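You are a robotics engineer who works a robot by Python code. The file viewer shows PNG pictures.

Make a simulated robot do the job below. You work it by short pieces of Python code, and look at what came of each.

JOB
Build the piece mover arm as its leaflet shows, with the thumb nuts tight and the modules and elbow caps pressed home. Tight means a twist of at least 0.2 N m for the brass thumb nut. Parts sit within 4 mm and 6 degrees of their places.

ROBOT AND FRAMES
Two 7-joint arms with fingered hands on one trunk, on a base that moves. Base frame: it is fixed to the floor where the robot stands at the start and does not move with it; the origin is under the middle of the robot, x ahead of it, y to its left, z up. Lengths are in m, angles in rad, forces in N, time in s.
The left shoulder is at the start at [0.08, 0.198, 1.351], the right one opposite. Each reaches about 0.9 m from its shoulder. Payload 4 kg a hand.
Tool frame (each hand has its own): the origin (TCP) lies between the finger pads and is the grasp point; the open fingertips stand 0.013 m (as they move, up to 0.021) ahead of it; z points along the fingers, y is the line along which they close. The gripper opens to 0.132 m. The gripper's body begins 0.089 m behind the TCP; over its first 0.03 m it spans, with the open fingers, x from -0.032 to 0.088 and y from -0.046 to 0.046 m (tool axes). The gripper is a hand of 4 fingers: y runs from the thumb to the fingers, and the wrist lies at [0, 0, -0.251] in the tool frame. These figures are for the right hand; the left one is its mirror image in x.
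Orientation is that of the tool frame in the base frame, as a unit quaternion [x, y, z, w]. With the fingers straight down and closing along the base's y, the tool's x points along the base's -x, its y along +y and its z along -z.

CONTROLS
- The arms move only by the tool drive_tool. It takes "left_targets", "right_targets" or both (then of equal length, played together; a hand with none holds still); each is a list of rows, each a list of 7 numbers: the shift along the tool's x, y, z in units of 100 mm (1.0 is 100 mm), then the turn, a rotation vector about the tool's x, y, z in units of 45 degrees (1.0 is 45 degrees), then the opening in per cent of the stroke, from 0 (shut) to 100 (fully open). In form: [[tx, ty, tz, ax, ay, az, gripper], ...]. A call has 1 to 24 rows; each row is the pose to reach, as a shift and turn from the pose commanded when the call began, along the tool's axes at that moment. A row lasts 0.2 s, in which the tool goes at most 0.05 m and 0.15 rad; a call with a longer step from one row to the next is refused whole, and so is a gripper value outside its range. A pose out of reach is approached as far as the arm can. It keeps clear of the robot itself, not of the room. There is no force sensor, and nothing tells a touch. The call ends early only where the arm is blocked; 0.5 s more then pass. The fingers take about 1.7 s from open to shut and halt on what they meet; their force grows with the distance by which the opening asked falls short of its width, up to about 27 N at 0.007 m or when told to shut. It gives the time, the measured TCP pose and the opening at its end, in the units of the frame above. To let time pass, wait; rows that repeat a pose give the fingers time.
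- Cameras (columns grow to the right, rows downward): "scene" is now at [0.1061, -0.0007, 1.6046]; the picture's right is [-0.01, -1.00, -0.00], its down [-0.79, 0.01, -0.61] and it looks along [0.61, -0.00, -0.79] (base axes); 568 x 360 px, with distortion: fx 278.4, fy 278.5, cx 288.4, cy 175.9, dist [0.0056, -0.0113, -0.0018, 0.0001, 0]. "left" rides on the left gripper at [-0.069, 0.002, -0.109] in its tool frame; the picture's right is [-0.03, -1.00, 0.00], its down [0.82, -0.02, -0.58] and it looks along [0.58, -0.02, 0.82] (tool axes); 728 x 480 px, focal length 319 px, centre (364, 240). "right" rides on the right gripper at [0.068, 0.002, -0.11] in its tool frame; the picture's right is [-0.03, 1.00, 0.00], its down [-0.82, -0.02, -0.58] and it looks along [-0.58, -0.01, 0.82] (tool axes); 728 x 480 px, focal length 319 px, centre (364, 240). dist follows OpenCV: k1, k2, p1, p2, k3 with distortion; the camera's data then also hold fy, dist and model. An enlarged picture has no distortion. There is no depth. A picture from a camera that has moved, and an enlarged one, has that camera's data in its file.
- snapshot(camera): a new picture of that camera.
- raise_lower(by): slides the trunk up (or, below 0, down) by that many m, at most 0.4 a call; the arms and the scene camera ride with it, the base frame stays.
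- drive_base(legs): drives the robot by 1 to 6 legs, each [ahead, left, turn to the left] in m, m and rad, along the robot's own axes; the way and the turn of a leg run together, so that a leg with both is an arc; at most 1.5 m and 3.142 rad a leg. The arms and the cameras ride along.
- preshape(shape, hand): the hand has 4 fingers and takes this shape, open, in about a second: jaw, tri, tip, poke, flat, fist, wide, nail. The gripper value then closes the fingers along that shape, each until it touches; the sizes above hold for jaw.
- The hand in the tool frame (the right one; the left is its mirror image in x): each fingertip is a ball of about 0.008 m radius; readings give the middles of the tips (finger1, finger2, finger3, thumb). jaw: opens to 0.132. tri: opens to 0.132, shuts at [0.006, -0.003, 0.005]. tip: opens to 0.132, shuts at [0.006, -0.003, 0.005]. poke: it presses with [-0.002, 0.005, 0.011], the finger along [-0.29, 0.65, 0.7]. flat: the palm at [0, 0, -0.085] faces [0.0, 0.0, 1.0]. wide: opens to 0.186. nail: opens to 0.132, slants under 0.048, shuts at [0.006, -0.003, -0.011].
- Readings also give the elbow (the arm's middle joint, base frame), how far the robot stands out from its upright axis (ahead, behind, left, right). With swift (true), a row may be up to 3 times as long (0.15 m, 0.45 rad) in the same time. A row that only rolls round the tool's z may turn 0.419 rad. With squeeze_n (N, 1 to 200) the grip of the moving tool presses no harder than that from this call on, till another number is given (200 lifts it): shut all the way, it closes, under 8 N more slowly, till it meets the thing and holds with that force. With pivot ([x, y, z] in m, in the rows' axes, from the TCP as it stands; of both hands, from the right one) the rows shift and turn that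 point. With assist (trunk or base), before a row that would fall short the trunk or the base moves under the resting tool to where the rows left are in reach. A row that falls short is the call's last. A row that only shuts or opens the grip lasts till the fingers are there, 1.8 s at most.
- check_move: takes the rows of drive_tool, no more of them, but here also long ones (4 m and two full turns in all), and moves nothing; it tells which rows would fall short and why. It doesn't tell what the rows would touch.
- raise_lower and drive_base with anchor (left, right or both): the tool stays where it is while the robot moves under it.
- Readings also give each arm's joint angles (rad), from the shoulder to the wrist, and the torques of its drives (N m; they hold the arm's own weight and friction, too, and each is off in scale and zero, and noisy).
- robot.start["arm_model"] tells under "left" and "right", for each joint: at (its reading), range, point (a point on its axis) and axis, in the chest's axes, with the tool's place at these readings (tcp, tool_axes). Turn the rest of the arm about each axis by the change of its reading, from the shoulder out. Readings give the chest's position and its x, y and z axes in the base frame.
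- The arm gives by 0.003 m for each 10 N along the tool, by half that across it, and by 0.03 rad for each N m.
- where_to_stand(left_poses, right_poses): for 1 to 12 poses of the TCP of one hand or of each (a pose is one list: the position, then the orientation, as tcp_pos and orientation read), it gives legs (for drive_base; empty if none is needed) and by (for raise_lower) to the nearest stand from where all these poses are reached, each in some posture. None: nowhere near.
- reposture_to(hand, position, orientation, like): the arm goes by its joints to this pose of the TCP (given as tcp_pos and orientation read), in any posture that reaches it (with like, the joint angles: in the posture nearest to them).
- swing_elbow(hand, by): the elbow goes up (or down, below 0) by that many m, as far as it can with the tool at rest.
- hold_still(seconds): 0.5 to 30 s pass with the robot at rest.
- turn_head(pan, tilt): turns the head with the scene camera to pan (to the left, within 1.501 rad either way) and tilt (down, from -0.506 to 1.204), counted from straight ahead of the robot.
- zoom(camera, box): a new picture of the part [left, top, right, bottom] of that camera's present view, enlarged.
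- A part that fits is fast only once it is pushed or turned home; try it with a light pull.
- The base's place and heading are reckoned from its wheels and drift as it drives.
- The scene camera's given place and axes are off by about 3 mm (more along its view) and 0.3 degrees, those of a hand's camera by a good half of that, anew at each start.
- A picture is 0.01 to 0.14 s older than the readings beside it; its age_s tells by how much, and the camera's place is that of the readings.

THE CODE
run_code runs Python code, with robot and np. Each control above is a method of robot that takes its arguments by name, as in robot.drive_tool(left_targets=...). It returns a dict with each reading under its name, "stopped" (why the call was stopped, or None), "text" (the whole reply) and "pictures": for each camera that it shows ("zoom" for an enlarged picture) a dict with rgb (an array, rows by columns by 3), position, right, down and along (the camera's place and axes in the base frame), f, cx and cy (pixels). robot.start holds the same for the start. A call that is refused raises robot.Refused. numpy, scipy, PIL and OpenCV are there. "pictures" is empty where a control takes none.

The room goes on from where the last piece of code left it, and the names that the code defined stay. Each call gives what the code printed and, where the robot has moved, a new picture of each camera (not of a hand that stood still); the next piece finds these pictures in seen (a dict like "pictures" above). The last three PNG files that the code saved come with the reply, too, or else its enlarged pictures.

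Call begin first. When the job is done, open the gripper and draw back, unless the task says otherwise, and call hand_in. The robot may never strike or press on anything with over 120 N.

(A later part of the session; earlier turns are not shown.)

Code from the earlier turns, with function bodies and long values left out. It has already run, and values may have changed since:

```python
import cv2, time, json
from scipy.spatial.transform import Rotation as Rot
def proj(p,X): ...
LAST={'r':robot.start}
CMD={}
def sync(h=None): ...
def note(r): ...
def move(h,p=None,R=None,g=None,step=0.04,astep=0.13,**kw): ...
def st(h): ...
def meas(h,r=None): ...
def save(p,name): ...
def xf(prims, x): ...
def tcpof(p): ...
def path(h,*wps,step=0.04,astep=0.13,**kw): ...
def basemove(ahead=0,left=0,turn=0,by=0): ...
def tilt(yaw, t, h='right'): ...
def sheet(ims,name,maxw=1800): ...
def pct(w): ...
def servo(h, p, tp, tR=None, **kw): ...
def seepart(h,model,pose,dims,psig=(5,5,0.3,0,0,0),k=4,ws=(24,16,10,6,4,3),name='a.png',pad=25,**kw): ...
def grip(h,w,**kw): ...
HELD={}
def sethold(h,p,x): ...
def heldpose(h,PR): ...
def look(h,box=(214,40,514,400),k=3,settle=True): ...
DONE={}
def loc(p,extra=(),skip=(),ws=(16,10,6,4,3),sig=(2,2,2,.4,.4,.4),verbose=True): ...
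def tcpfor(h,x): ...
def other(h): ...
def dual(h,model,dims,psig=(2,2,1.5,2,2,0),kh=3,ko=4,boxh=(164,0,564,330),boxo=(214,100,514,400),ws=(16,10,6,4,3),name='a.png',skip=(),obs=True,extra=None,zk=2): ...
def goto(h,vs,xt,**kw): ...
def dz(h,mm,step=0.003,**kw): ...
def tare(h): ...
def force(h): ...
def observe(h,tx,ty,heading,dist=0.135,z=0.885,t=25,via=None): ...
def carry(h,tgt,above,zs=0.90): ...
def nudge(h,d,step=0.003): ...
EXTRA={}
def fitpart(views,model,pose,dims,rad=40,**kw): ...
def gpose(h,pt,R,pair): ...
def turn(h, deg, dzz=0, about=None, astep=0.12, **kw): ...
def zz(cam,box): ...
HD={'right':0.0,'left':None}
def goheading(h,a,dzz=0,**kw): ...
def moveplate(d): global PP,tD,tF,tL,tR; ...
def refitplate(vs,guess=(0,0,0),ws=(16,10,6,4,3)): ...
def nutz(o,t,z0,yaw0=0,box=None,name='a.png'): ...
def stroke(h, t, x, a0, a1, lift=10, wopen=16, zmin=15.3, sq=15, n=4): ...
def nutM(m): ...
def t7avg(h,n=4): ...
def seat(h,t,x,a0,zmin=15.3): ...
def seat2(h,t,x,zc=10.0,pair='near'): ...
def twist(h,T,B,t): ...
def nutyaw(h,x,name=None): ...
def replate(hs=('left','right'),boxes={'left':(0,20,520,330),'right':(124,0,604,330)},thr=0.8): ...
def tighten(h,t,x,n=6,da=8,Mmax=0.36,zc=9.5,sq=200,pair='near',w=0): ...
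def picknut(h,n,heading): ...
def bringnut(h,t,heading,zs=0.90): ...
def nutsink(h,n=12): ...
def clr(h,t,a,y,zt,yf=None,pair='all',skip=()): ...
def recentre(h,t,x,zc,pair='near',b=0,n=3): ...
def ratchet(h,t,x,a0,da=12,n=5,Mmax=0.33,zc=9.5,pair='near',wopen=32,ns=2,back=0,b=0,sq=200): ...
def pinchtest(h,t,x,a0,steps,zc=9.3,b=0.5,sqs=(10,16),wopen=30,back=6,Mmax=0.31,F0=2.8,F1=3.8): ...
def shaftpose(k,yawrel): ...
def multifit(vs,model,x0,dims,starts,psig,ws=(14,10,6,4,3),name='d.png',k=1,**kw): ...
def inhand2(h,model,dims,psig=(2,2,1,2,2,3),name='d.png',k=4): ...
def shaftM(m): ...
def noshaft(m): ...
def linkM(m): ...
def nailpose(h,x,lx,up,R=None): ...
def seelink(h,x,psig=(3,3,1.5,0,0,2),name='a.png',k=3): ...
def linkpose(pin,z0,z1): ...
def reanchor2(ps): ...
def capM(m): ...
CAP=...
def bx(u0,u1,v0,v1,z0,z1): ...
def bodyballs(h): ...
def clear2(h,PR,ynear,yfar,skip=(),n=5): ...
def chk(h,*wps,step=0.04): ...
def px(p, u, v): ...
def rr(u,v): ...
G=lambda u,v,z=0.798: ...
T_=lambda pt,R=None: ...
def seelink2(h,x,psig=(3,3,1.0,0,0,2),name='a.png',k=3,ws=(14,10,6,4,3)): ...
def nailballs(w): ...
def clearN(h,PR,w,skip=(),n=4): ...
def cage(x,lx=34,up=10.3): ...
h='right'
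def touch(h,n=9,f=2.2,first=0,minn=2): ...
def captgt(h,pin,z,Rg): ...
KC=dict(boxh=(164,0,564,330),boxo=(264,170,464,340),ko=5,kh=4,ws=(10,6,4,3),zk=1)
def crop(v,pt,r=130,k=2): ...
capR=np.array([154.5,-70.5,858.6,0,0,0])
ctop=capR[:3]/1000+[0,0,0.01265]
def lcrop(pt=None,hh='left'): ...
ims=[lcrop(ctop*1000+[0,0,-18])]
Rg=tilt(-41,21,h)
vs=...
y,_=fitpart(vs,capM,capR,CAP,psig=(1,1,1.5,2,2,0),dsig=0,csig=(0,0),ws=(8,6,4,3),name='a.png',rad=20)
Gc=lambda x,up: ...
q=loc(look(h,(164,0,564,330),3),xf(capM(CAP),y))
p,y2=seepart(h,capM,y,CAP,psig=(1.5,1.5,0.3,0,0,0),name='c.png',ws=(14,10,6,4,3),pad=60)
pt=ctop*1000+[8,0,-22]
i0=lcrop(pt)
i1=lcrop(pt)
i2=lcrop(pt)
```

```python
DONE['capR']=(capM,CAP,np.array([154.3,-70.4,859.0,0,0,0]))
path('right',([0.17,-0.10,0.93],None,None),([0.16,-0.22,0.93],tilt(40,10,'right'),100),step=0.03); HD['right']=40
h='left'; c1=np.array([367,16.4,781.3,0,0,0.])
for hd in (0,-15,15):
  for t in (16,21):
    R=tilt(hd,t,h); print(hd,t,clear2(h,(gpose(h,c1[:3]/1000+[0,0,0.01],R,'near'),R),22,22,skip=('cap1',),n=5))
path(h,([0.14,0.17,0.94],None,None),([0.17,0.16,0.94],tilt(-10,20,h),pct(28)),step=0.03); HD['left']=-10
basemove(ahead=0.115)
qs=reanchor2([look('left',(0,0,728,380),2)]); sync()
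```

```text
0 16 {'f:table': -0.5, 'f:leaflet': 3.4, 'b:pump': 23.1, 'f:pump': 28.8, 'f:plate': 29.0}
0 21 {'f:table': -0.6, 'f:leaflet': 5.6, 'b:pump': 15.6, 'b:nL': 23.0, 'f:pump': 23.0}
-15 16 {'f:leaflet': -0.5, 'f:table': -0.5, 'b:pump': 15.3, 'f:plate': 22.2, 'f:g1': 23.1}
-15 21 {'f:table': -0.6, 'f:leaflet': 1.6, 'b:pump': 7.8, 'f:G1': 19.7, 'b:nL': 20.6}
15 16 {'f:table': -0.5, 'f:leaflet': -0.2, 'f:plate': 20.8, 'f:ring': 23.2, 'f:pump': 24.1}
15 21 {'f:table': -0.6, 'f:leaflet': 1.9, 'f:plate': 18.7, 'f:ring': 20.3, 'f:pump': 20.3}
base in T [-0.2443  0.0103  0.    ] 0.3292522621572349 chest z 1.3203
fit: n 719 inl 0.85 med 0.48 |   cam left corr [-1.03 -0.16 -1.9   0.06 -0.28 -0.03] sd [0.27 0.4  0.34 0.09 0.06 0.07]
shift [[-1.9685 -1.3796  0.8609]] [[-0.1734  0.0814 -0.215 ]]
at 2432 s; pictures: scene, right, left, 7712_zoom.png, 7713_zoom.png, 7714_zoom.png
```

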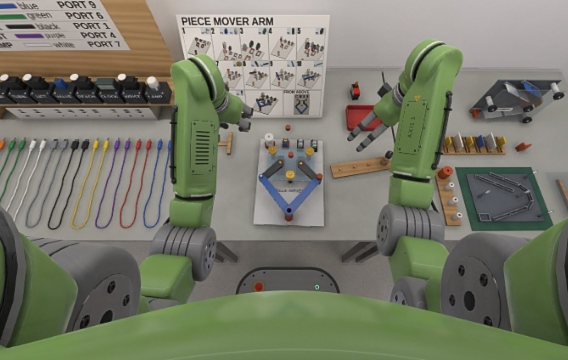

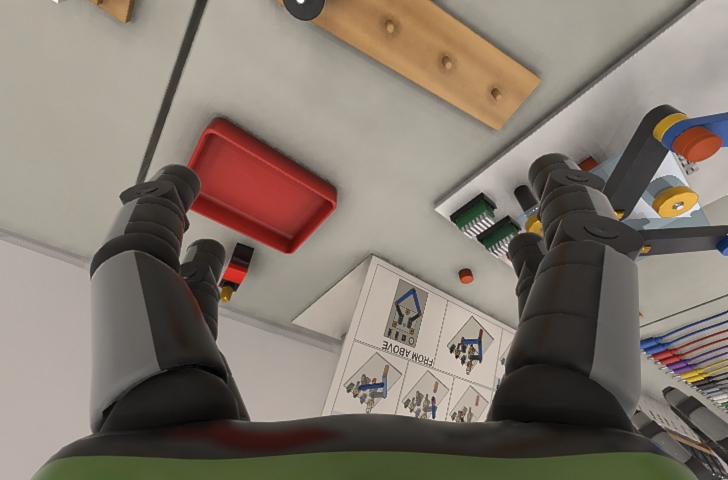

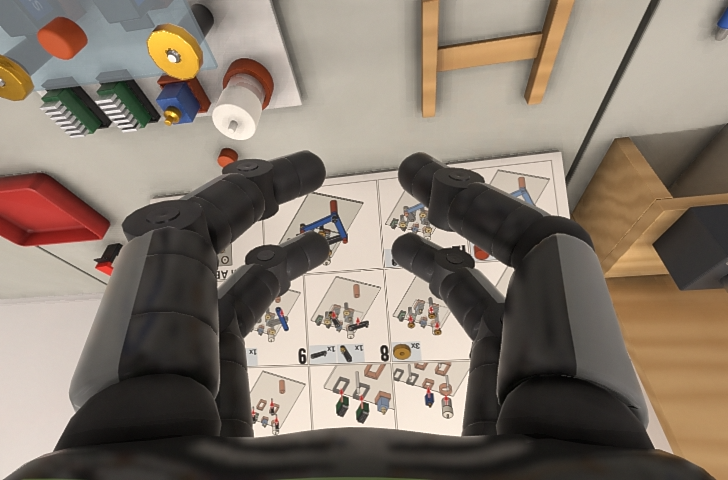

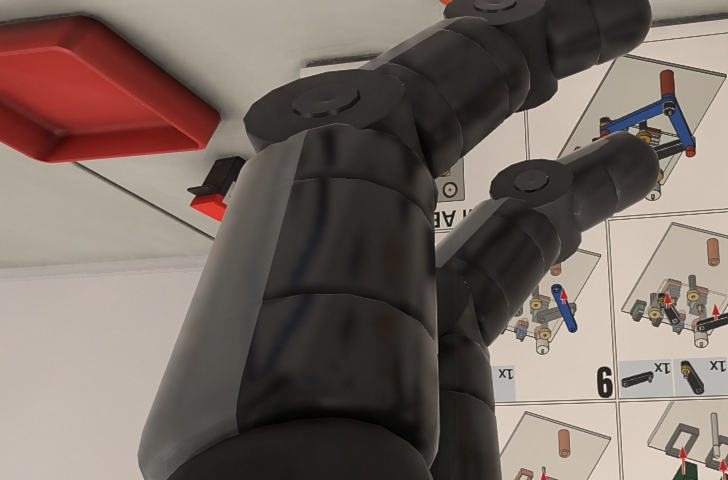

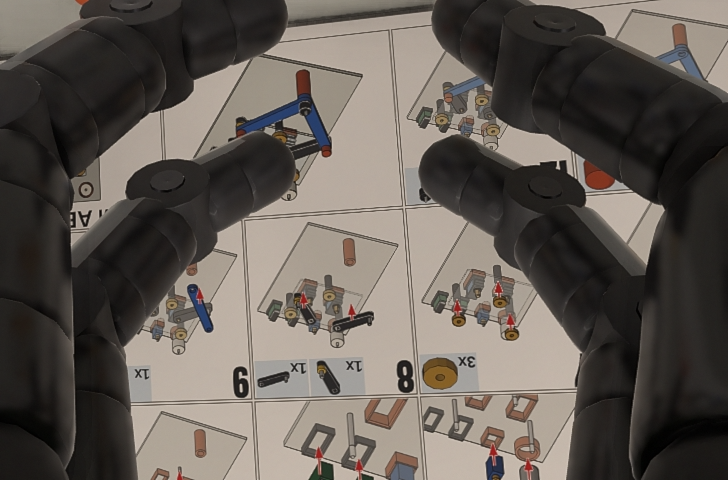

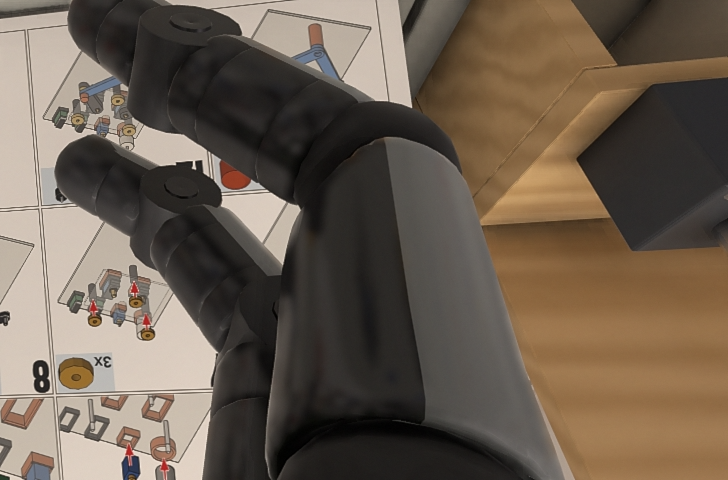

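```python
Rg=tilt(0,21,h); Gc=lambda x,up: gpose(h,x[:3]/1000+[0,0,up/1000],Rg,'near')
P=Gc(c1,60); path(h,([P[0],P[1],0.94],Rg,None),step=0.03); move(h,P,step=0.015); HD['left']=0; note(robot.hold_still(seconds=0.6))
p,x1=seepart(h,capM,c1,CAP,psig=(5,5,0.3,0,0,0),name='a.png')
q=look(h,(164,40,564,330),2); im=q['rgb'].copy()
for vv in np.arange(-60,100,5):
    uv=proj(q,np.array([[406,vv,781.3]])/1000)[0]; cv2.circle(im,(int(uv[0]),int(uv[1])),1,(0,255,0),-1)
save(im,'b.png'); print(clear2(h,(Gc(x1,9.3),Rg),21,21,skip=('cap1',),n=4))
```

```text
coarse [-3.4 -0.9  0. ] [0.85] fit: n 105 inl 0.98 med 0.30 | pose [363.55  15.58 781.18   0.     0.     0.  ] sd [0.14 0.04 0.24 0.   0.   0.  ] 
{'f:table': -1.4, 'f:leaflet': 8.1, 'b:pump': 17.7, 'f:pump': 20.5}
at 2437 s; pictures: scene, left, a.png, b.png
```

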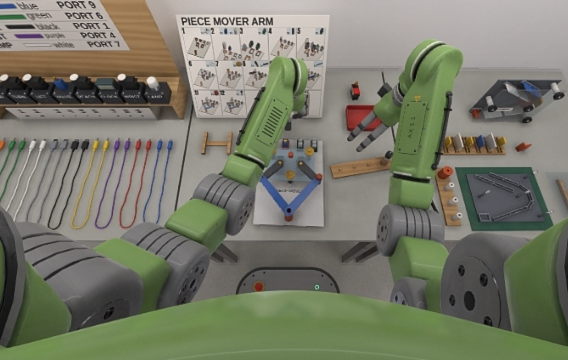

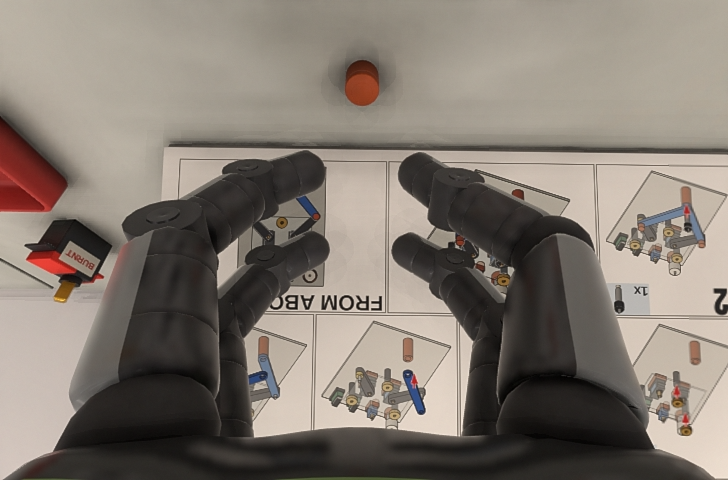

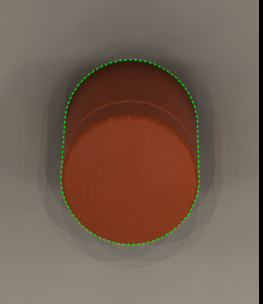

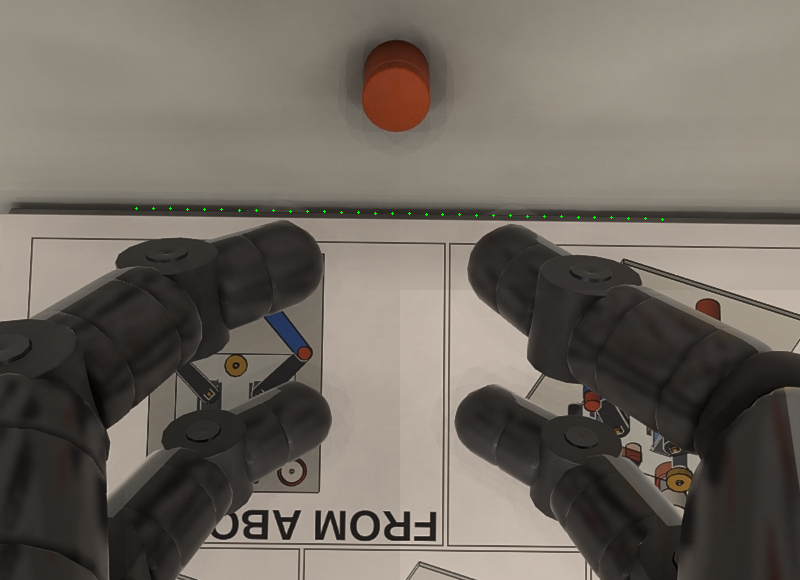

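```python
Rg=tilt(0,24,h); print(clear2(h,(Gc(x1,9.3),Rg),21,21,skip=('cap1',),n=4))
grip(h,26); servo(h,p,Gc(x1,32),Rg,step=0.008); note(robot.hold_still(seconds=0.6))
p,x2=seepart(h,capM,x1,CAP,psig=(3,3,0.3,0,0,0),name='a.png',ws=(14,10,6,4,3))
servo(h,p,Gc(x2,14),Rg,step=0.006); note(robot.hold_still(seconds=0.6))
p,x3=seepart(h,capM,x2,CAP,psig=(2,2,1.0,0,0,0),name='b.png',ws=(14,10,6,4,3),pad=60); print(((Gc(x3,14)-tcpof(p)[0])*1000).round(2))
note(robot.hold_still(seconds=0.5)); tare(h); dz(h,-2)
for i in range(6):
    dz(h,-1.0,tol=0.02); note(robot.hold_still(seconds=0.5)); F=force(h); e=(meas(h)[0]-CMD[h][0])*1000; print(i,F.round(1),e.round(1),round(meas(h)[0][2]*1000,1))
    if F[2]>2.3: break
```

```text
{'f:table': -1.4, 'f:leaflet': 9.6, 'b:deck': 16.3, 'b:pump': 16.9}
coarse [-0.5 -0.2  0. ] [0.93] fit: n 114 inl 0.98 med 0.38 | pose [363.15  15.38 780.98   0.     0.     0.  ] sd [0.18 0.04 0.21 0.   0.   0.  ] 
coarse [-0.7 -0.1  0. ] [0.81] fit: n 121 inl 0.92 med 0.35 | pose [363.64  15.24 779.74   0.     0.     0.  ] sd [0.22 0.04 0.22 0.   0.   0.  ] 
[-0.2  -0.3  -1.24]
0 [-0.2  0.2  0.1] [ 1.3 -0.9  1.1] 803.8
1 [-0.   0.1 -0.1] [ 1.1 -0.5  0.9] 802.6
2 [ 0.   0.1 -0.1] [ 0.  -1.1  3.2] 803.9
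3 [ 0.8 -0.3  2.1] [ 2.  -1.6  2.4] 802.1
4 [ 0.3 -0.4  4. ] [ 1.9 -1.7  3.6] 802.3
at 2450 s; pictures: scene, left, a.png, b.png
```

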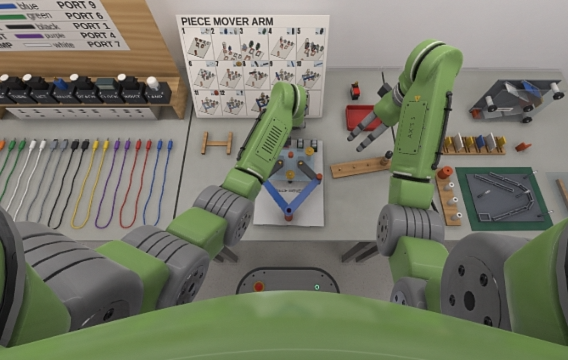

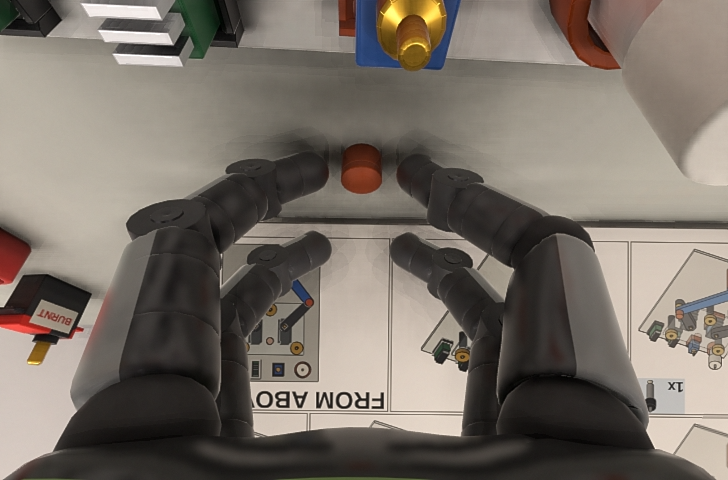

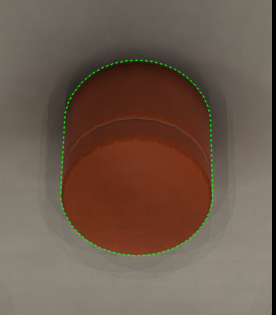

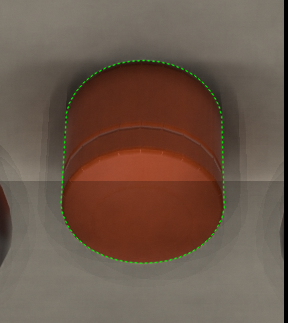

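```python
dz(h,2.1); note(robot.hold_still(seconds=0.6)); st(h)
x3[2]=780.9; p,x4=seepart(h,capM,x3,CAP,psig=(2,2,0.15,0,0,0),name='a.png',ws=(10,6,4,3),pad=60); d=(Gc(x4,9.5)-tcpof(p)[0])*1000; print(d.round(2))
if np.hypot(*d[:2])>0.9:
    nudge(h,[d[0],d[1],0]); p,x4=seepart(h,capM,x4,CAP,psig=(2,2,0.15,0,0,0),name='a.png',ws=(10,6,4,3),pad=60); d=(Gc(x4,9.5)-tcpof(p)[0])*1000; print(d.round(2))
print(grip(h,0,squeeze_n=6)); note(robot.hold_still(seconds=1.0)); print(np.array(LAST['r']['left_fingertips'])*1000)
dz(h,4,step=0.002); note(robot.hold_still(seconds=0.6))
a=look(h,(304,120,424,230),5); note(robot.hold_still(seconds=4)); b=look(h,(304,120,424,230),5); sheet([a['rgb'],b['rgb']],'b.png'); print(np.array(LAST['r']['left_fingertips'])*1000)
```

```text
left t 2451.0 pos [0.3784 0.0147 0.8035] err mm [ 1.2814 -2.0351  2.6934] rot err deg [0.0869 0.0112 0.0575] w 0.026 q [-0.415, 0.298, 0.295, 1.073, 2.525, 1.524, 1.55]
coarse [ 0. -0.  0.] [0.76] fit: n 124 inl 0.59 med 1.11 | pose [363.77  15.16 780.85   0.     0.     0.  ] sd [0.14 0.04 0.14 0.   0.   0.  ] 
[-0.01 -0.53  0.45]
0.0075
[[-18.5  14.1   4.9]
 [ 17.8   6.7   4.7]
 [ 18.7  -5.2   5. ]
 [-18.2 -12.2   4.9]]
[[-18.5  14.1   4.9]
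 [ 17.8   6.7   4.7]
 [ 18.7  -5.2   5. ]
 [-18.2 -12.2   4.9]]
at 2462 s; pictures: scene, left, a.png, b.png
```

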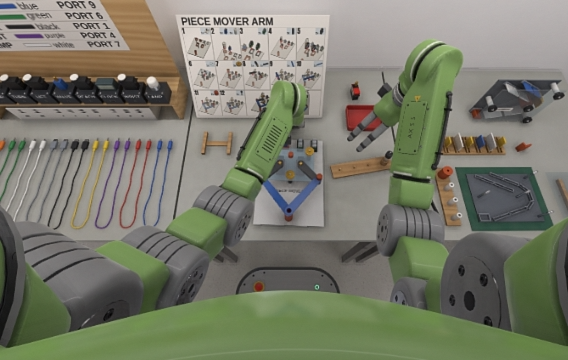

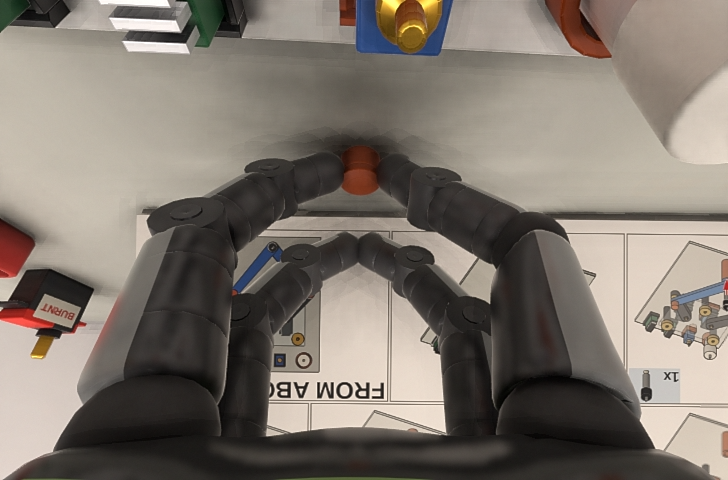

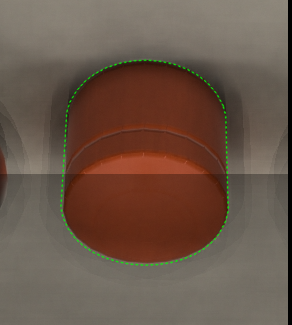

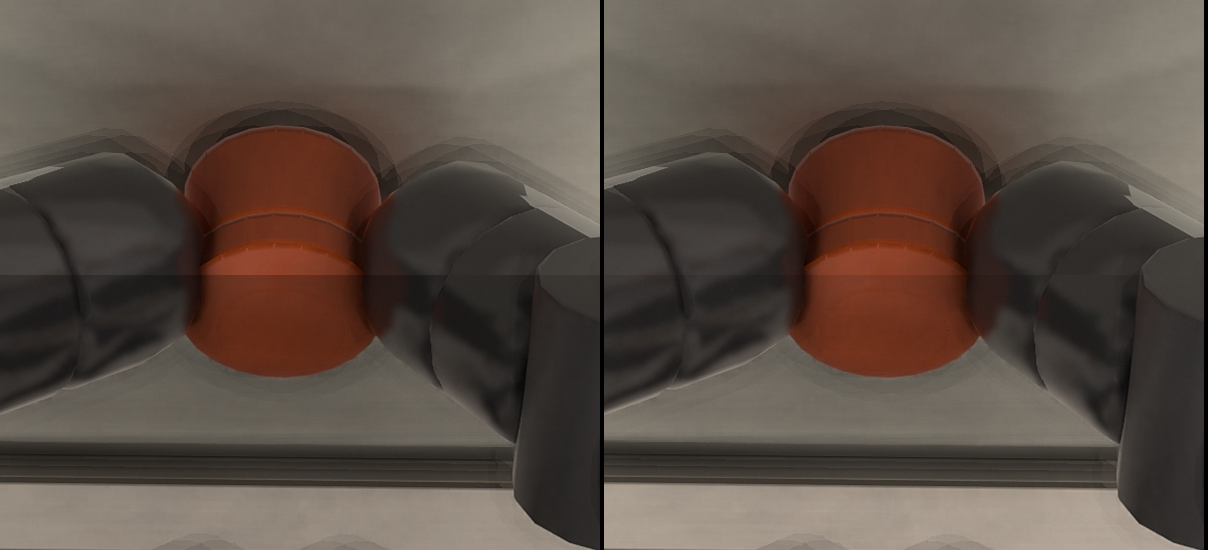

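```python
sethold(h,b,x4+[0,0,4,0,0,0]); EXTRA.pop('cap1')
dz(h,30,step=0.006); note(robot.hold_still(seconds=0.6))
p,y=seepart(h,capM,heldpose(h,CMD[h]),CAP,psig=(1.5,1.5,1.5,3,3,0),name='c.png',ws=(14,10,6,4,3),pad=50,k=5); sethold(h,p,y)
move(h,CMD[h][0]*[1,1,0]+[0,0,0.92],step=0.015); move(h,[0.30,0.07,0.92],step=0.025)
basemove(ahead=-0.125)
observe('right',0.14,0.07,88,dist=0.215,z=0.895,t=26); HD['right']=88
qs=reanchor2([look('right',(124,60,604,420),2)]); sync()
m,d,xc=DONE['crL']; pr=xf(m(d),xc); hv=[v for t,v in pr if t=='hull']; vtop=max(hv,key=lambda v:v[:,2].max()); pinTop=vtop[vtop[:,2]>vtop[:,2].max()-0.0004].mean(0)*1000; print(pinTop,DONE['lkA'][2])
Rg=tilt(38,24,h); tgt=captgt(h,pinTop,pinTop[2],Rg); print(tgt, clear2(h,tcpfor(h,tgt-[0,0,7,0,0,0]),14,6,n=5))
carry(h,tgt,12,zs=0.915); HD['left']=38
vs,x=dual(h,capM,CAP,psig=(1.5,1.5,1.5,3,3,0),**KC); print((x-tgt).round(2))
```

```text
in hand mm [-21.2894   1.2994  13.3401] axis [ 0.4072 -0.0027 -0.9134]
coarse [ 2.8 -0.9  0. ] [0.56] fit: n 89 inl 1.00 med 0.19 | pose [365.1   14.56 814.37  -0.27   1.29   0.06] sd [0.3  0.11 0.21 1.23 1.12 0.  ] 
in hand mm [-20.6832   1.3181  14.138 ] axis [ 0.428  -0.0063 -0.9038]
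base in T [-0.3699  0.009   0.    ] 0.5152897283779705 chest z 1.3198
fit: n 786 inl 0.88 med 0.41 |   cam right corr [-2.65  2.35  0.59  0.3   0.1   0.11] sd [0.41 0.34 0.21 0.07 0.07 0.04]
shift [[2.4879 1.1458 1.147 ]] [[-0.2891  0.1633  0.0364]]
[159.8815  89.1226 858.565 ] [ 159.2417   88.8807  841.8668   -2.0081   -0.4126 -142.1684]
[159.8815  89.1226 858.565    0.       0.      38.2324] {'f:crL': 1.5, 'f:lkA': 3.3, 'f:deckplate': 20.1, 'f:nF': 34.9, 'f:svLp': 43.3}
fit: n 896 inl 0.65 med 0.57 |   cam left corr [ 1.48  0.43 -0.86  0.22 -0.31 -0.15] sd [0.08 0.12 0.1  0.04 0.03 0.02]
fit: n 1044 inl 0.65 med 0.82 |   cam right corr [-0.39  2.84 -1.56  0.4   0.12  0.34] sd [0.19 0.15 0.16 0.03 0.04 0.03]
coarse [ 2.3  1.1 -1.1] [0.93, 0.78] fit: n 103 inl 0.63 med 0.34 | pose [160.87  89.76 870.3   -2.38   1.73  37.7 ] sd [0.24 0.17 0.18 1.11 1.33 0.  ] 
in hand mm [-19.6364   1.6591  15.8523] axis [ 0.4683 -0.0152 -0.8834]
[ 0.99  0.64 11.73 -2.38  1.73 -0.53]
at 2477 s; pictures: scene, right, left, c.png, a.png
```

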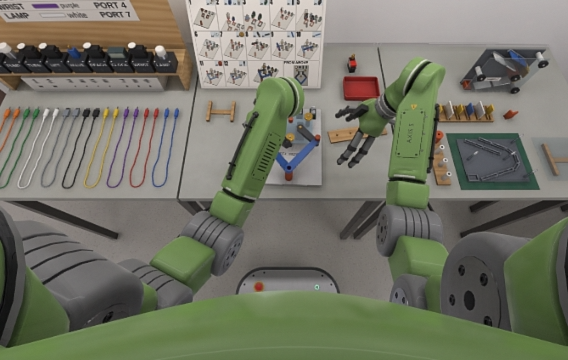

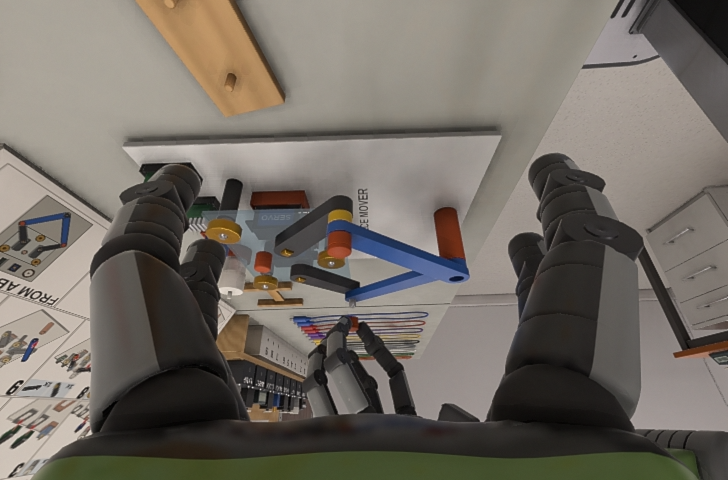

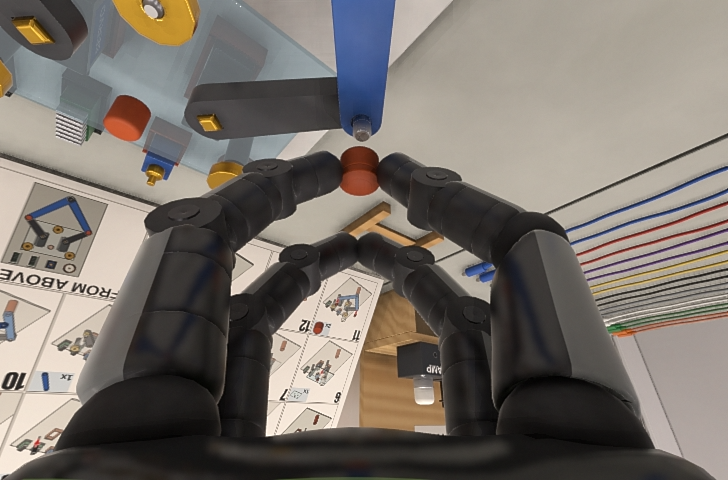

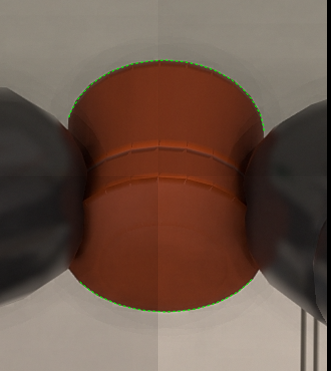

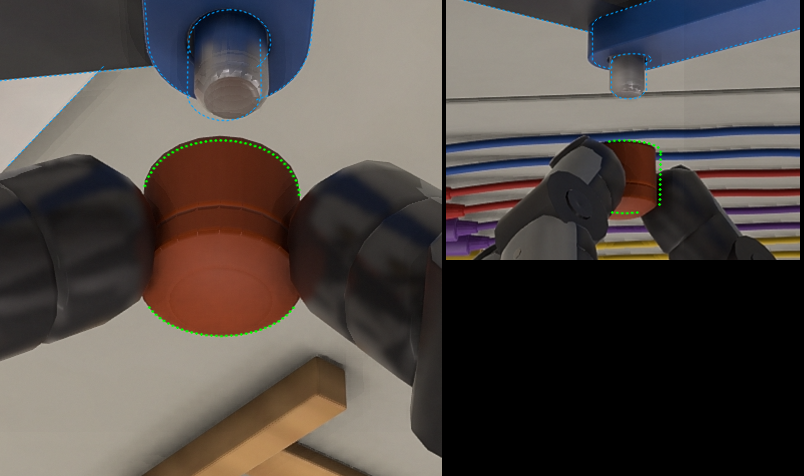

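```python
ax=HELD[h][1].apply([0,0,1]); want=np.array([0.415,-0.004,-0.91]); want/=np.linalg.norm(want)
HELD[h]=(np.array([-20.9,1.5,13.9])/1000,Rot.from_rotvec(np.cross(ax,want))*HELD[h][1])
pinTop=np.array([159.5,89.7,858.5]); tgt=captgt(h,pinTop,pinTop[2],Rg); goto(h,vs,tgt+[0,0,7,0,0,0],step=0.003)
H0=HELD[h]; pr=xf(capM(CAP),heldpose(h,CMD[h]))
vs=[loc(look(h,KC['boxh'],4),pr),loc(look('right',KC['boxo'],5,settle=False),pr)]
sheet([crop(vs[0],pinTop+[0,0,4],170,2),crop(vs[1],pinTop+[0,0,4],113,3)],'b.png'); print(heldpose(h,tcpof(vs[0])))
```

```text
fit: n 868 inl 0.66 med 0.54 |   cam left corr [ 1.28  1.12 -1.14  0.18 -0.25 -0.16] sd [0.08 0.11 0.11 0.04 0.03 0.02]
fit: n 1044 inl 0.65 med 0.80 |   cam right corr [-0.35  2.82 -1.57  0.4   0.12  0.34] sd [0.2  0.15 0.16 0.03 0.04 0.03]
[158.9872  89.4469 865.7389   0.2595   0.0474  38.7116]
at 2479 s; pictures: scene, left, b.png
```

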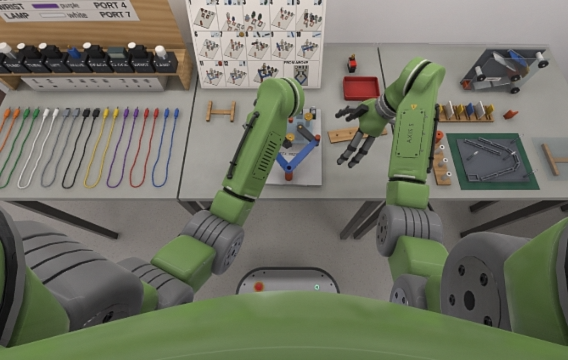

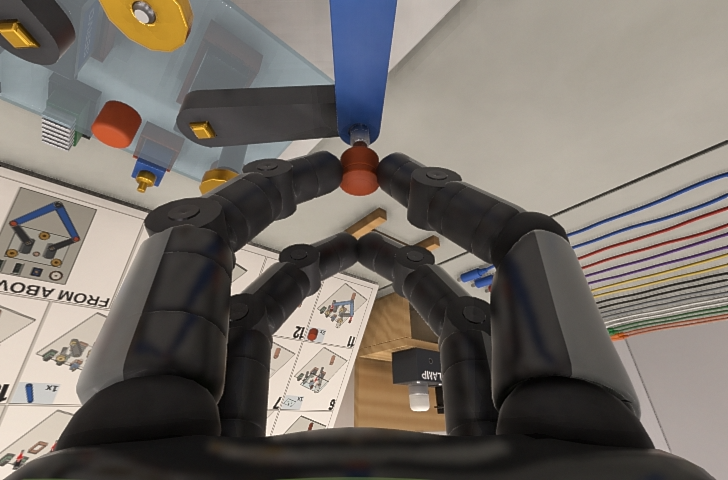

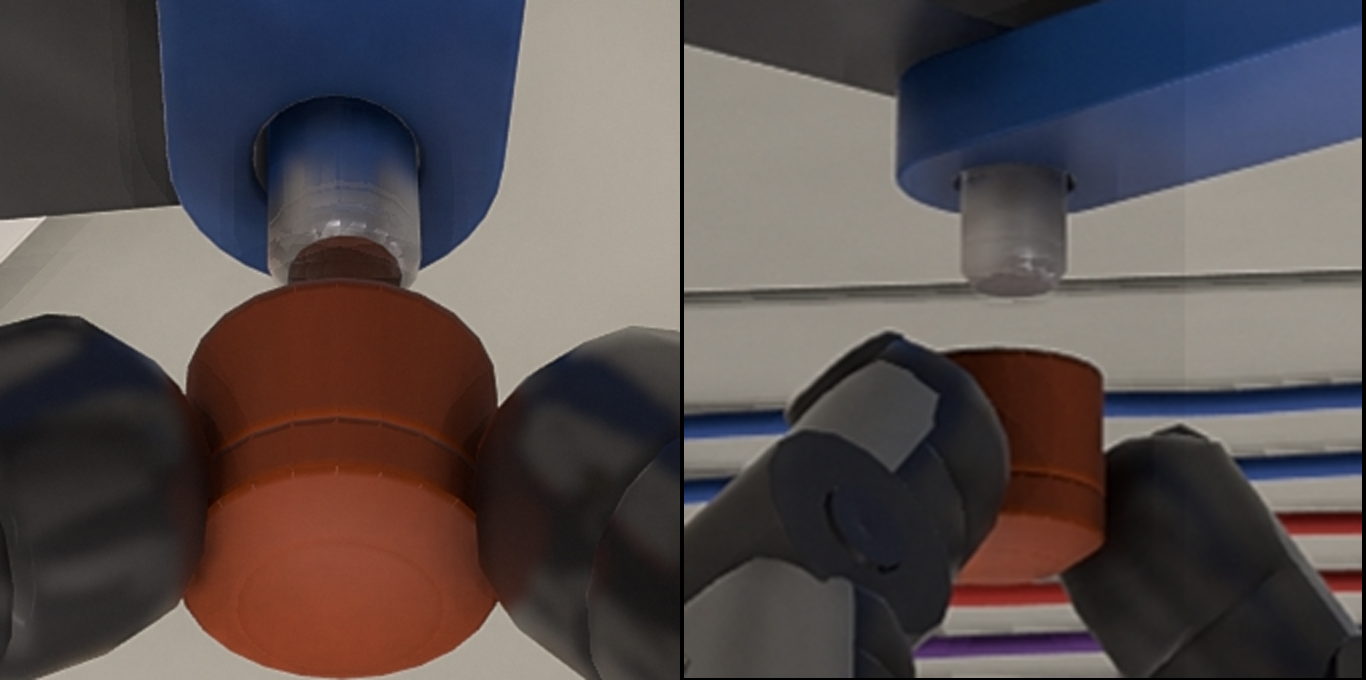

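```python
x=np.r_[pinTop+[1.3,0.9,6.6],0,0,tgt[5]]; sethold(h,vs[0],x)
def both():
    pr=xf(capM(CAP),heldpose(h,CMD[h])); vs=[loc(look(h,KC['boxh'],4),pr,verbose=False),loc(look(other(h),KC['boxo'],5,settle=False),pr,verbose=False)]
    x=heldpose(h,tcpof(vs[0])); print((x-tgt).round(2)); sheet([crop(vs[0],pinTop+[0,0,0],170,2),crop(vs[1],pinTop+[0,0,0],113,3)],'b.png'); return vs,x
goto(h,vs,tgt+[0,0,2.8,0,0,0],step=0.003); vs,x=both()
for i in range(3):
    if np.hypot(*(x-tgt)[:2])<0.4: break
    goto(h,vs,tgt+[0,0,2.8,0,0,0],step=0.003); vs,x=both()
```

```text
in hand mm [-19.2235   1.7302  15.3699] axis [ 0.4169 -0.0081 -0.9089]
[ 0.17 -0.33  2.7   0.02  0.03  0.02]
at 2480 s; pictures: scene, left, b.png
```

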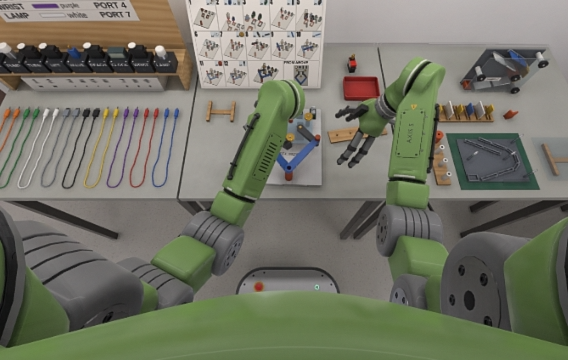

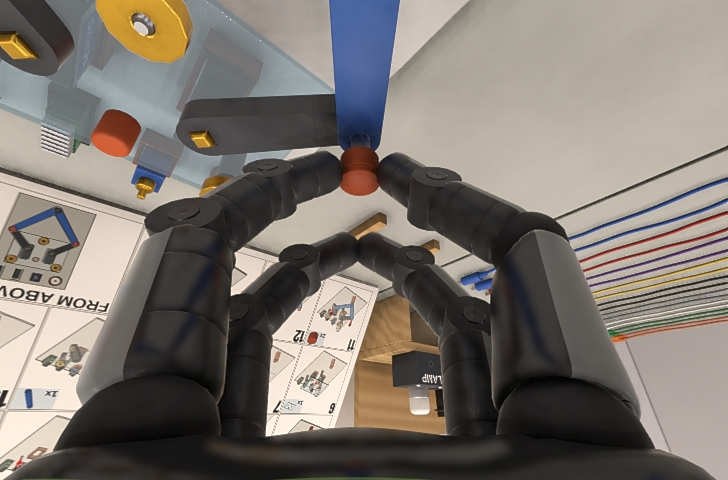

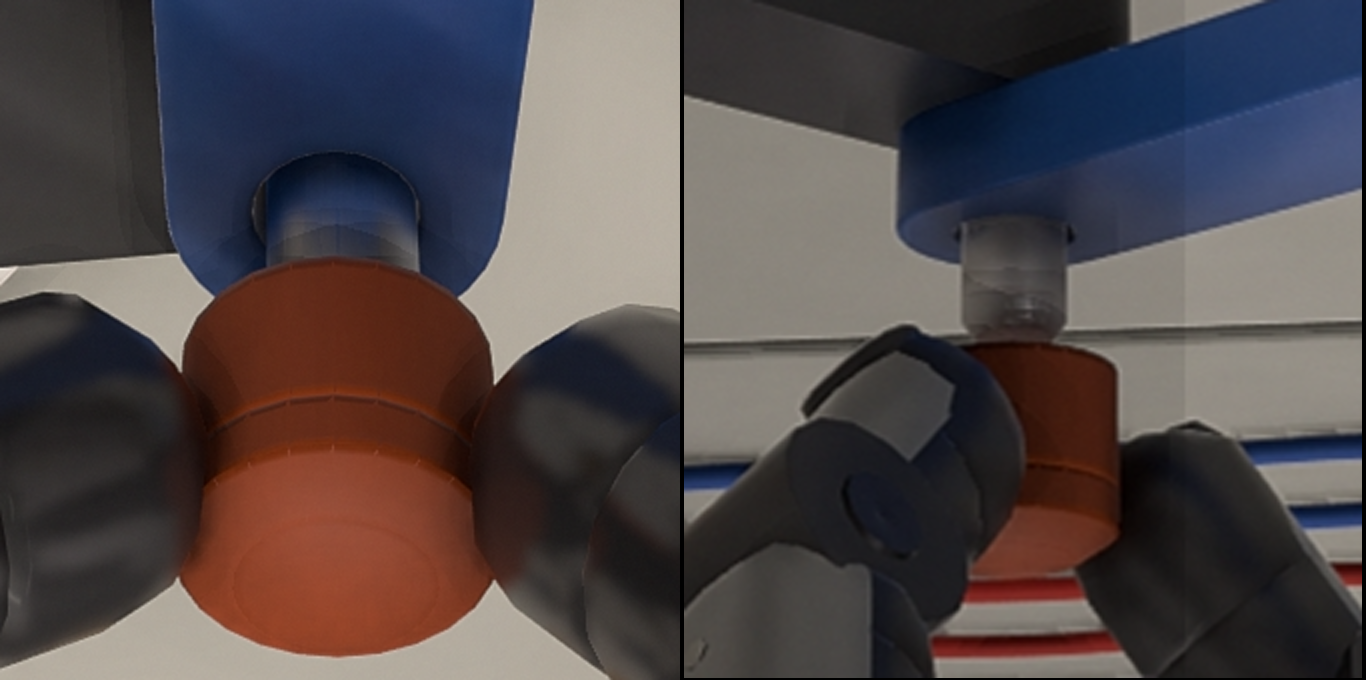

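```python
note(robot.hold_still(seconds=0.5)); tare(h)
for i in range(10):
    dz(h,-1.0,tol=0.02); note(robot.hold_still(seconds=0.5)); F=force(h); e=(meas(h)[0]-CMD[h][0])*1000; print(i,F.round(1),e.round(1),round(meas(h)[0][2]*1000,1))
    if F[2]>1.8 and i>=1: break
vs,x=both()
```

```text
0 [ 0.2 -0.  -0.2] [-0.5 -0.7  1.7] 882.9
1 [ 0.2  0.1 -0.4] [ 0.7 -2.   0.7] 880.9
2 [ 0.1  0.1 -0.2] [ 1.5 -1.7  1.2] 880.4
3 [ 0.5 -0.1 -0.5] [-0.3 -0.5  0.5] 878.7
4 [ 0.3 -0.1 -0.1] [ 1.2 -0.8  1.1] 878.3
5 [ 0.2 -0.1 -0.1] [ 1.  -1.2  1.3] 877.5
6 [ 0.4 -0.1 -0.4] [ 1.2 -1.7  1.5] 876.7
7 [ 0.4 -0.1 -0.3] [-0.1 -0.4  2.2] 876.4
8 [ 0.  -0.1 -0.3] [0.7 0.2 0.3] 873.5
9 [ 0.2  0.2 -0.4] [ 2.1 -1.3  1. ] 873.2
[ 0.23 -0.54 -6.5   0.25 -0.32  0.07]
at 2491 s; pictures: scene, left, b.png
```

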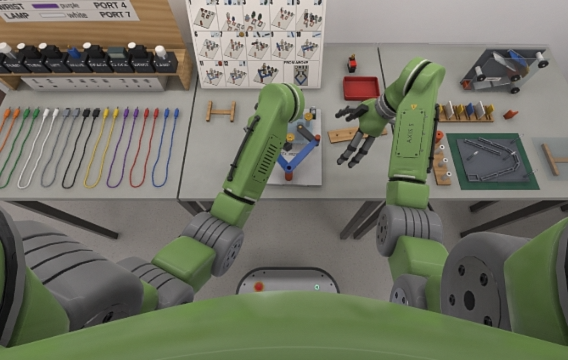

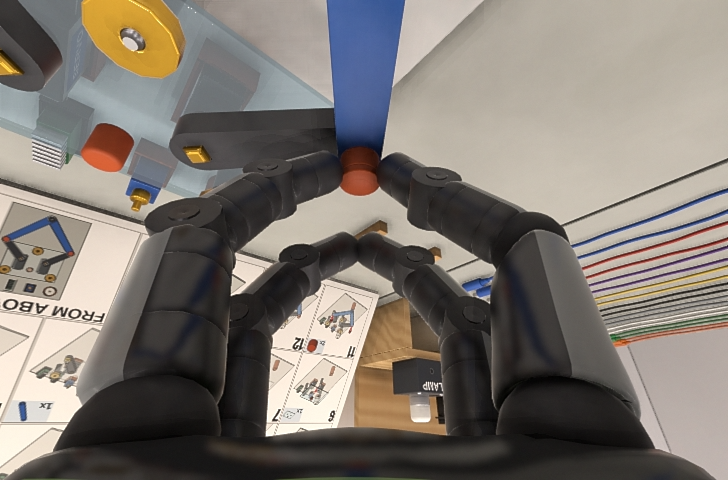

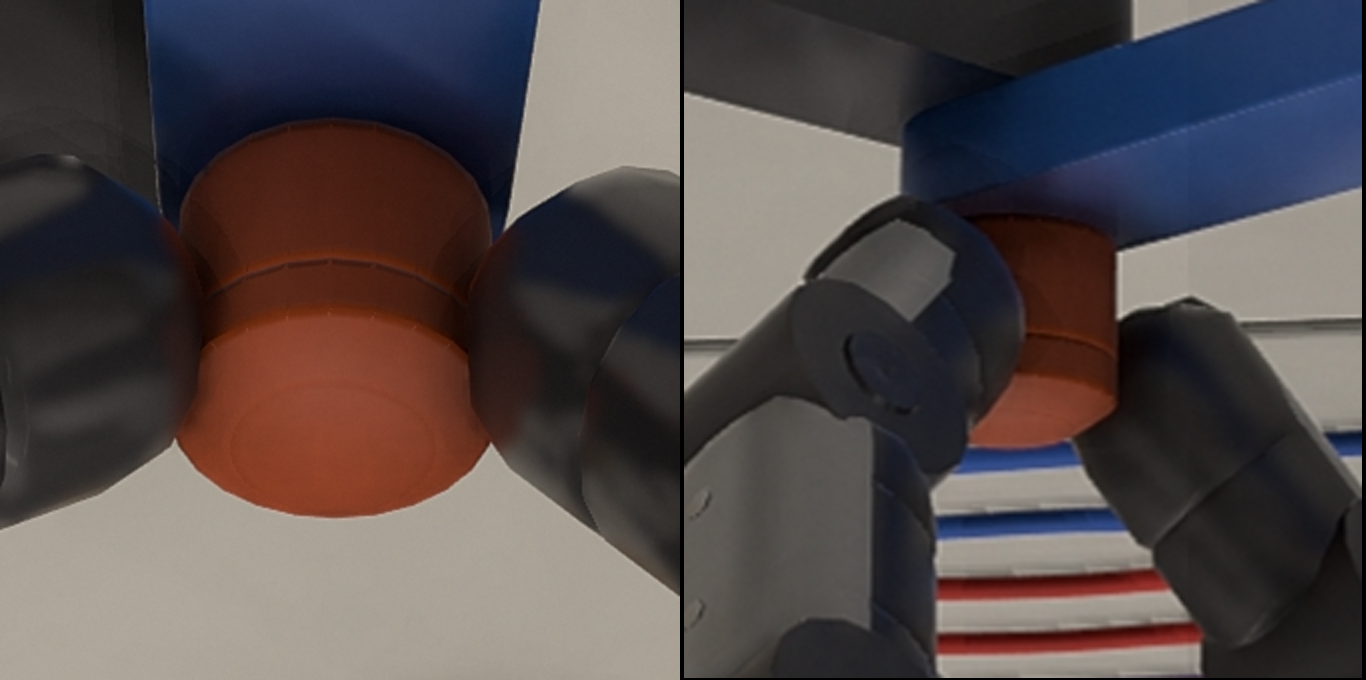

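```python
dz(h,-0.6); print(grip(h,28,squeeze_n=200)); dz(h,32,step=0.004)
capL=np.r_[pinTop[:2],850.6,0,0,0]; ctop=capL[:3]/1000+[0,0,0.01265]
vs=[loc(look(h,(164,0,564,330),4),xf(capM(CAP),capL)),loc(look('right',(264,170,464,340),5,settle=False),xf(capM(CAP),capL))]
y,_=fitpart(vs,capM,capL,CAP,psig=(1,1,1.5,2,2,0),dsig=0,csig=(0,0),ws=(8,6,4,3),name='a.png',rad=20)
Rp=tilt(38,16,h); off=CMD[h][0]-tcpof(vs[0])[0]; print(off*1000)
grip(h,0,squeeze_n=200); move(h,gpose(h,ctop+[0,0,0.0095+0.012],Rp,'near')+off,Rp,step=0.008)
q=loc(look(h,(164,0,564,330),3),xf(capM(CAP),capL)); servo(h,q,gpose(h,ctop+[0,0,0.0095+0.003],Rp,'near'),Rp,step=0.004)
def rcrop(pt): return crop(look('right',(264,190,444,350),6),pt,230,1.3)
pt=ctop*1000+[10,0,-16]; ims=[rcrop(pt)]
note(robot.hold_still(seconds=0.5)); tare(h)
for i in range(12):
    dz(h,-1.25,tol=0.02); note(robot.hold_still(seconds=0.5)); F=force(h); e=(meas(h)[0]-CMD[h][0])*1000; print(i,F.round(1),e.round(1),round(meas(h)[0][2]*1000,1))
    if F[2]>6.5: break
ims.append(rcrop(pt)); sheet(ims,'b.png')
```

```text
0.0277
fit: n 824 inl 0.66 med 0.60 |   cam left corr [ 1.45  1.12 -0.91  0.15 -0.19 -0.13] sd [0.1  0.13 0.11 0.04 0.03 0.03]
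fit: n 1018 inl 0.67 med 0.80 |   cam right corr [-0.34  2.91 -1.55  0.41  0.11  0.34] sd [0.2  0.15 0.16 0.03 0.04 0.03]
coarse [ 0.8  0.3 -0.4] [0.97, 0.89] fit: n 162 inl 0.75 med 0.42 | pose [159.01  89.27 851.09  -0.57   0.35   0.  ] sd [0.16 0.14 0.21 1.01 1.18 0.  ] 
[ 0.6313  0.5806 -1.4628]
fit: n 671 inl 0.75 med 0.47 |   cam left corr [ 1.39  0.11 -1.57  0.2  -0.23 -0.15] sd [0.13 0.19 0.15 0.06 0.05 0.03]
0 [ 0.5 -0.4  0.9] [-0.1 -0.9  1.2] 883.7
1 [ 0.7 -0.8  1.3] [-0.1 -0.7  2.3] 883.6
2 [0.4 0.2 5.5] [ 0.1 -0.8  3.6] 883.6
3 [-0.4  1.3  8.2] [ 0.4 -1.1  4.7] 883.5
at 2507 s; pictures: scene, left, a.png, b.png
```

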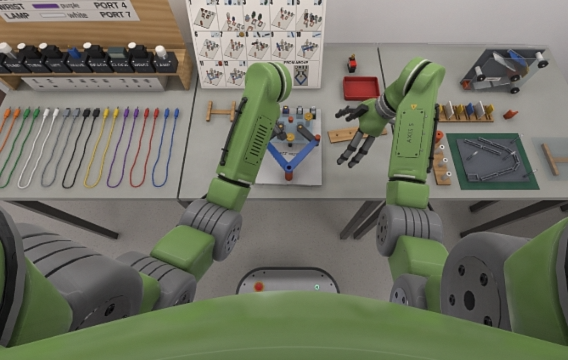

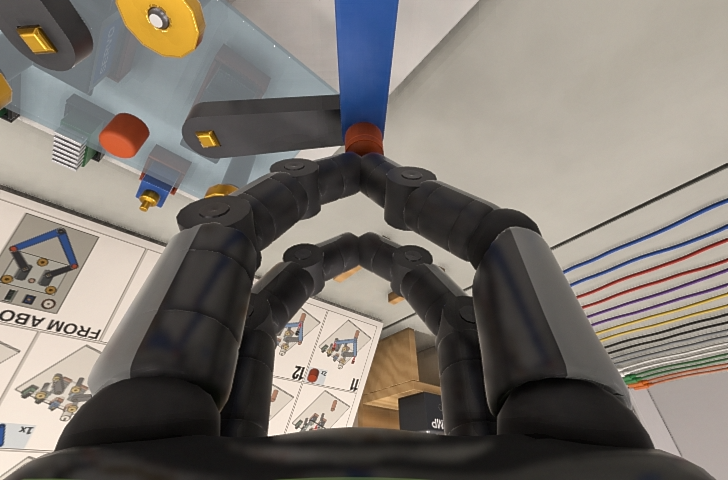

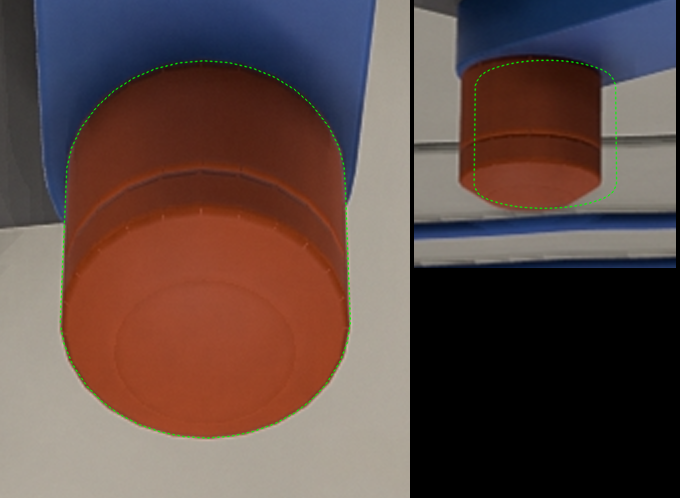

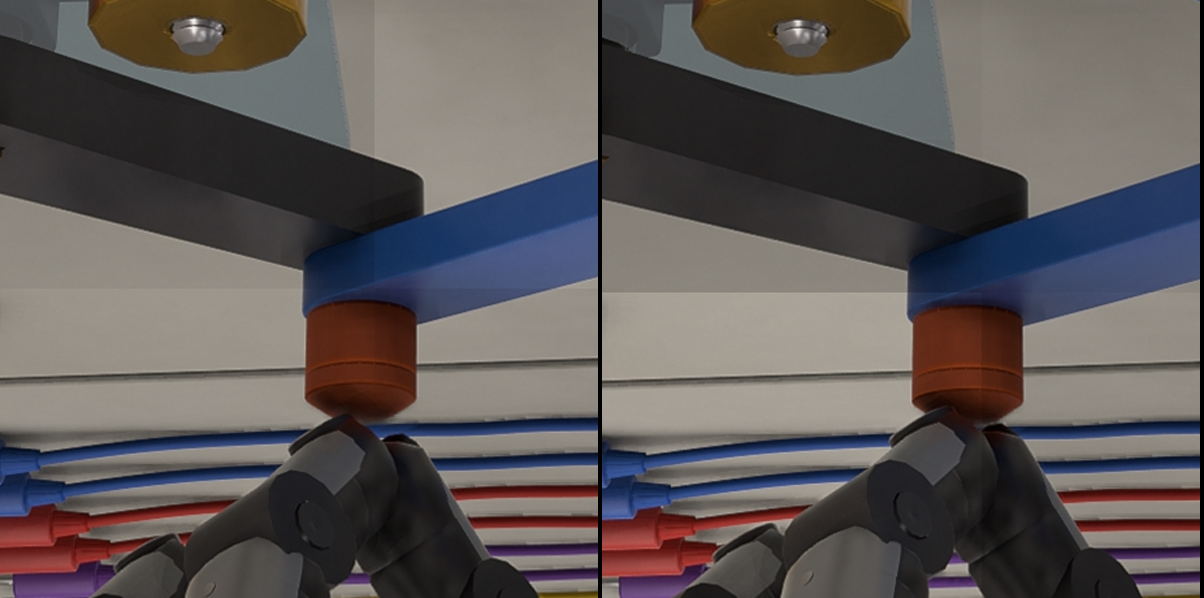

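```python
for i in range(5):
    dz(h,-1.25,tol=0.025); note(robot.hold_still(seconds=0.5)); F=force(h); e=(meas(h)[0]-CMD[h][0])*1000; print(i,F.round(1),e.round(1),round(meas(h)[0][2]*1000,1))
    if F[2]>12.5: break
note(robot.hold_still(seconds=1.0)); ims.append(rcrop(pt))
dz(h,12,step=0.003,tol=0.025); dz(h,15,step=0.006); ims.append(rcrop(pt)); sheet([ims[0],ims[2],ims[3]],'b.png')
Rg=tilt(38,22,h); grip(h,28); Gc=lambda x,up: gpose(h,x[:3]/1000+[0,0,up/1000],Rg,'near')
p,y=seepart(h,capM,capL+[0,0,0.7,0,0,0],CAP,psig=(3,3,1.5,0,0,0),name='c.png',ws=(14,10,6,4,3),pad=60)
servo(h,p,Gc(y,22),Rg,step=0.005); p,y=seepart(h,capM,y,CAP,psig=(2,2,1.5,0,0,0),name='c.png',ws=(14,10,6,4,3),pad=60)
servo(h,p,Gc(y,9.8)-Rg.apply([0,0.0006,0]),Rg,step=0.003); p,y2=seepart(h,capM,y,CAP,psig=(1.5,1.5,1,0,0,0),name='c.png',ws=(14,10,6,4,3),pad=60); print(Rg.inv().apply(Gc(y2,9.8)-tcpof(p)[0])*1000)
```

```text
0 [1.  0.9 9.4] [ 0.1 -0.8  5.9] 883.4
1 [-0.6  2.3 12.3] [ 0.5 -0.9  7. ] 883.3
2 [ 0.8  1.6 13.5] [ 0.3 -0.5  8.2] 883.2
coarse [ 0.2 -0.7  0. ] [0.96] fit: n 108 inl 0.93 med 0.33 | pose [159.44  88.69 852.     0.     0.     0.  ] sd [0.18 0.14 0.37 0.   0.   0.  ] 
coarse [-0.5  0.2  0. ] [0.9] fit: n 117 inl 0.92 med 0.34 | pose [159.7   89.43 851.02   0.     0.     0.  ] sd [0.18 0.15 0.27 0.   0.   0.  ] 
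coarse [-0.5 -0.8  0. ] [0.94] fit: n 123 inl 0.89 med 0.35 | pose [159.47  88.85 850.56   0.     0.     0.  ] sd [0.17 0.13 0.22 0.   0.   0.  ] 
[-0.2357  0.6066 -0.3468]
at 2521 s; pictures: scene, left, b.png, c.png
```

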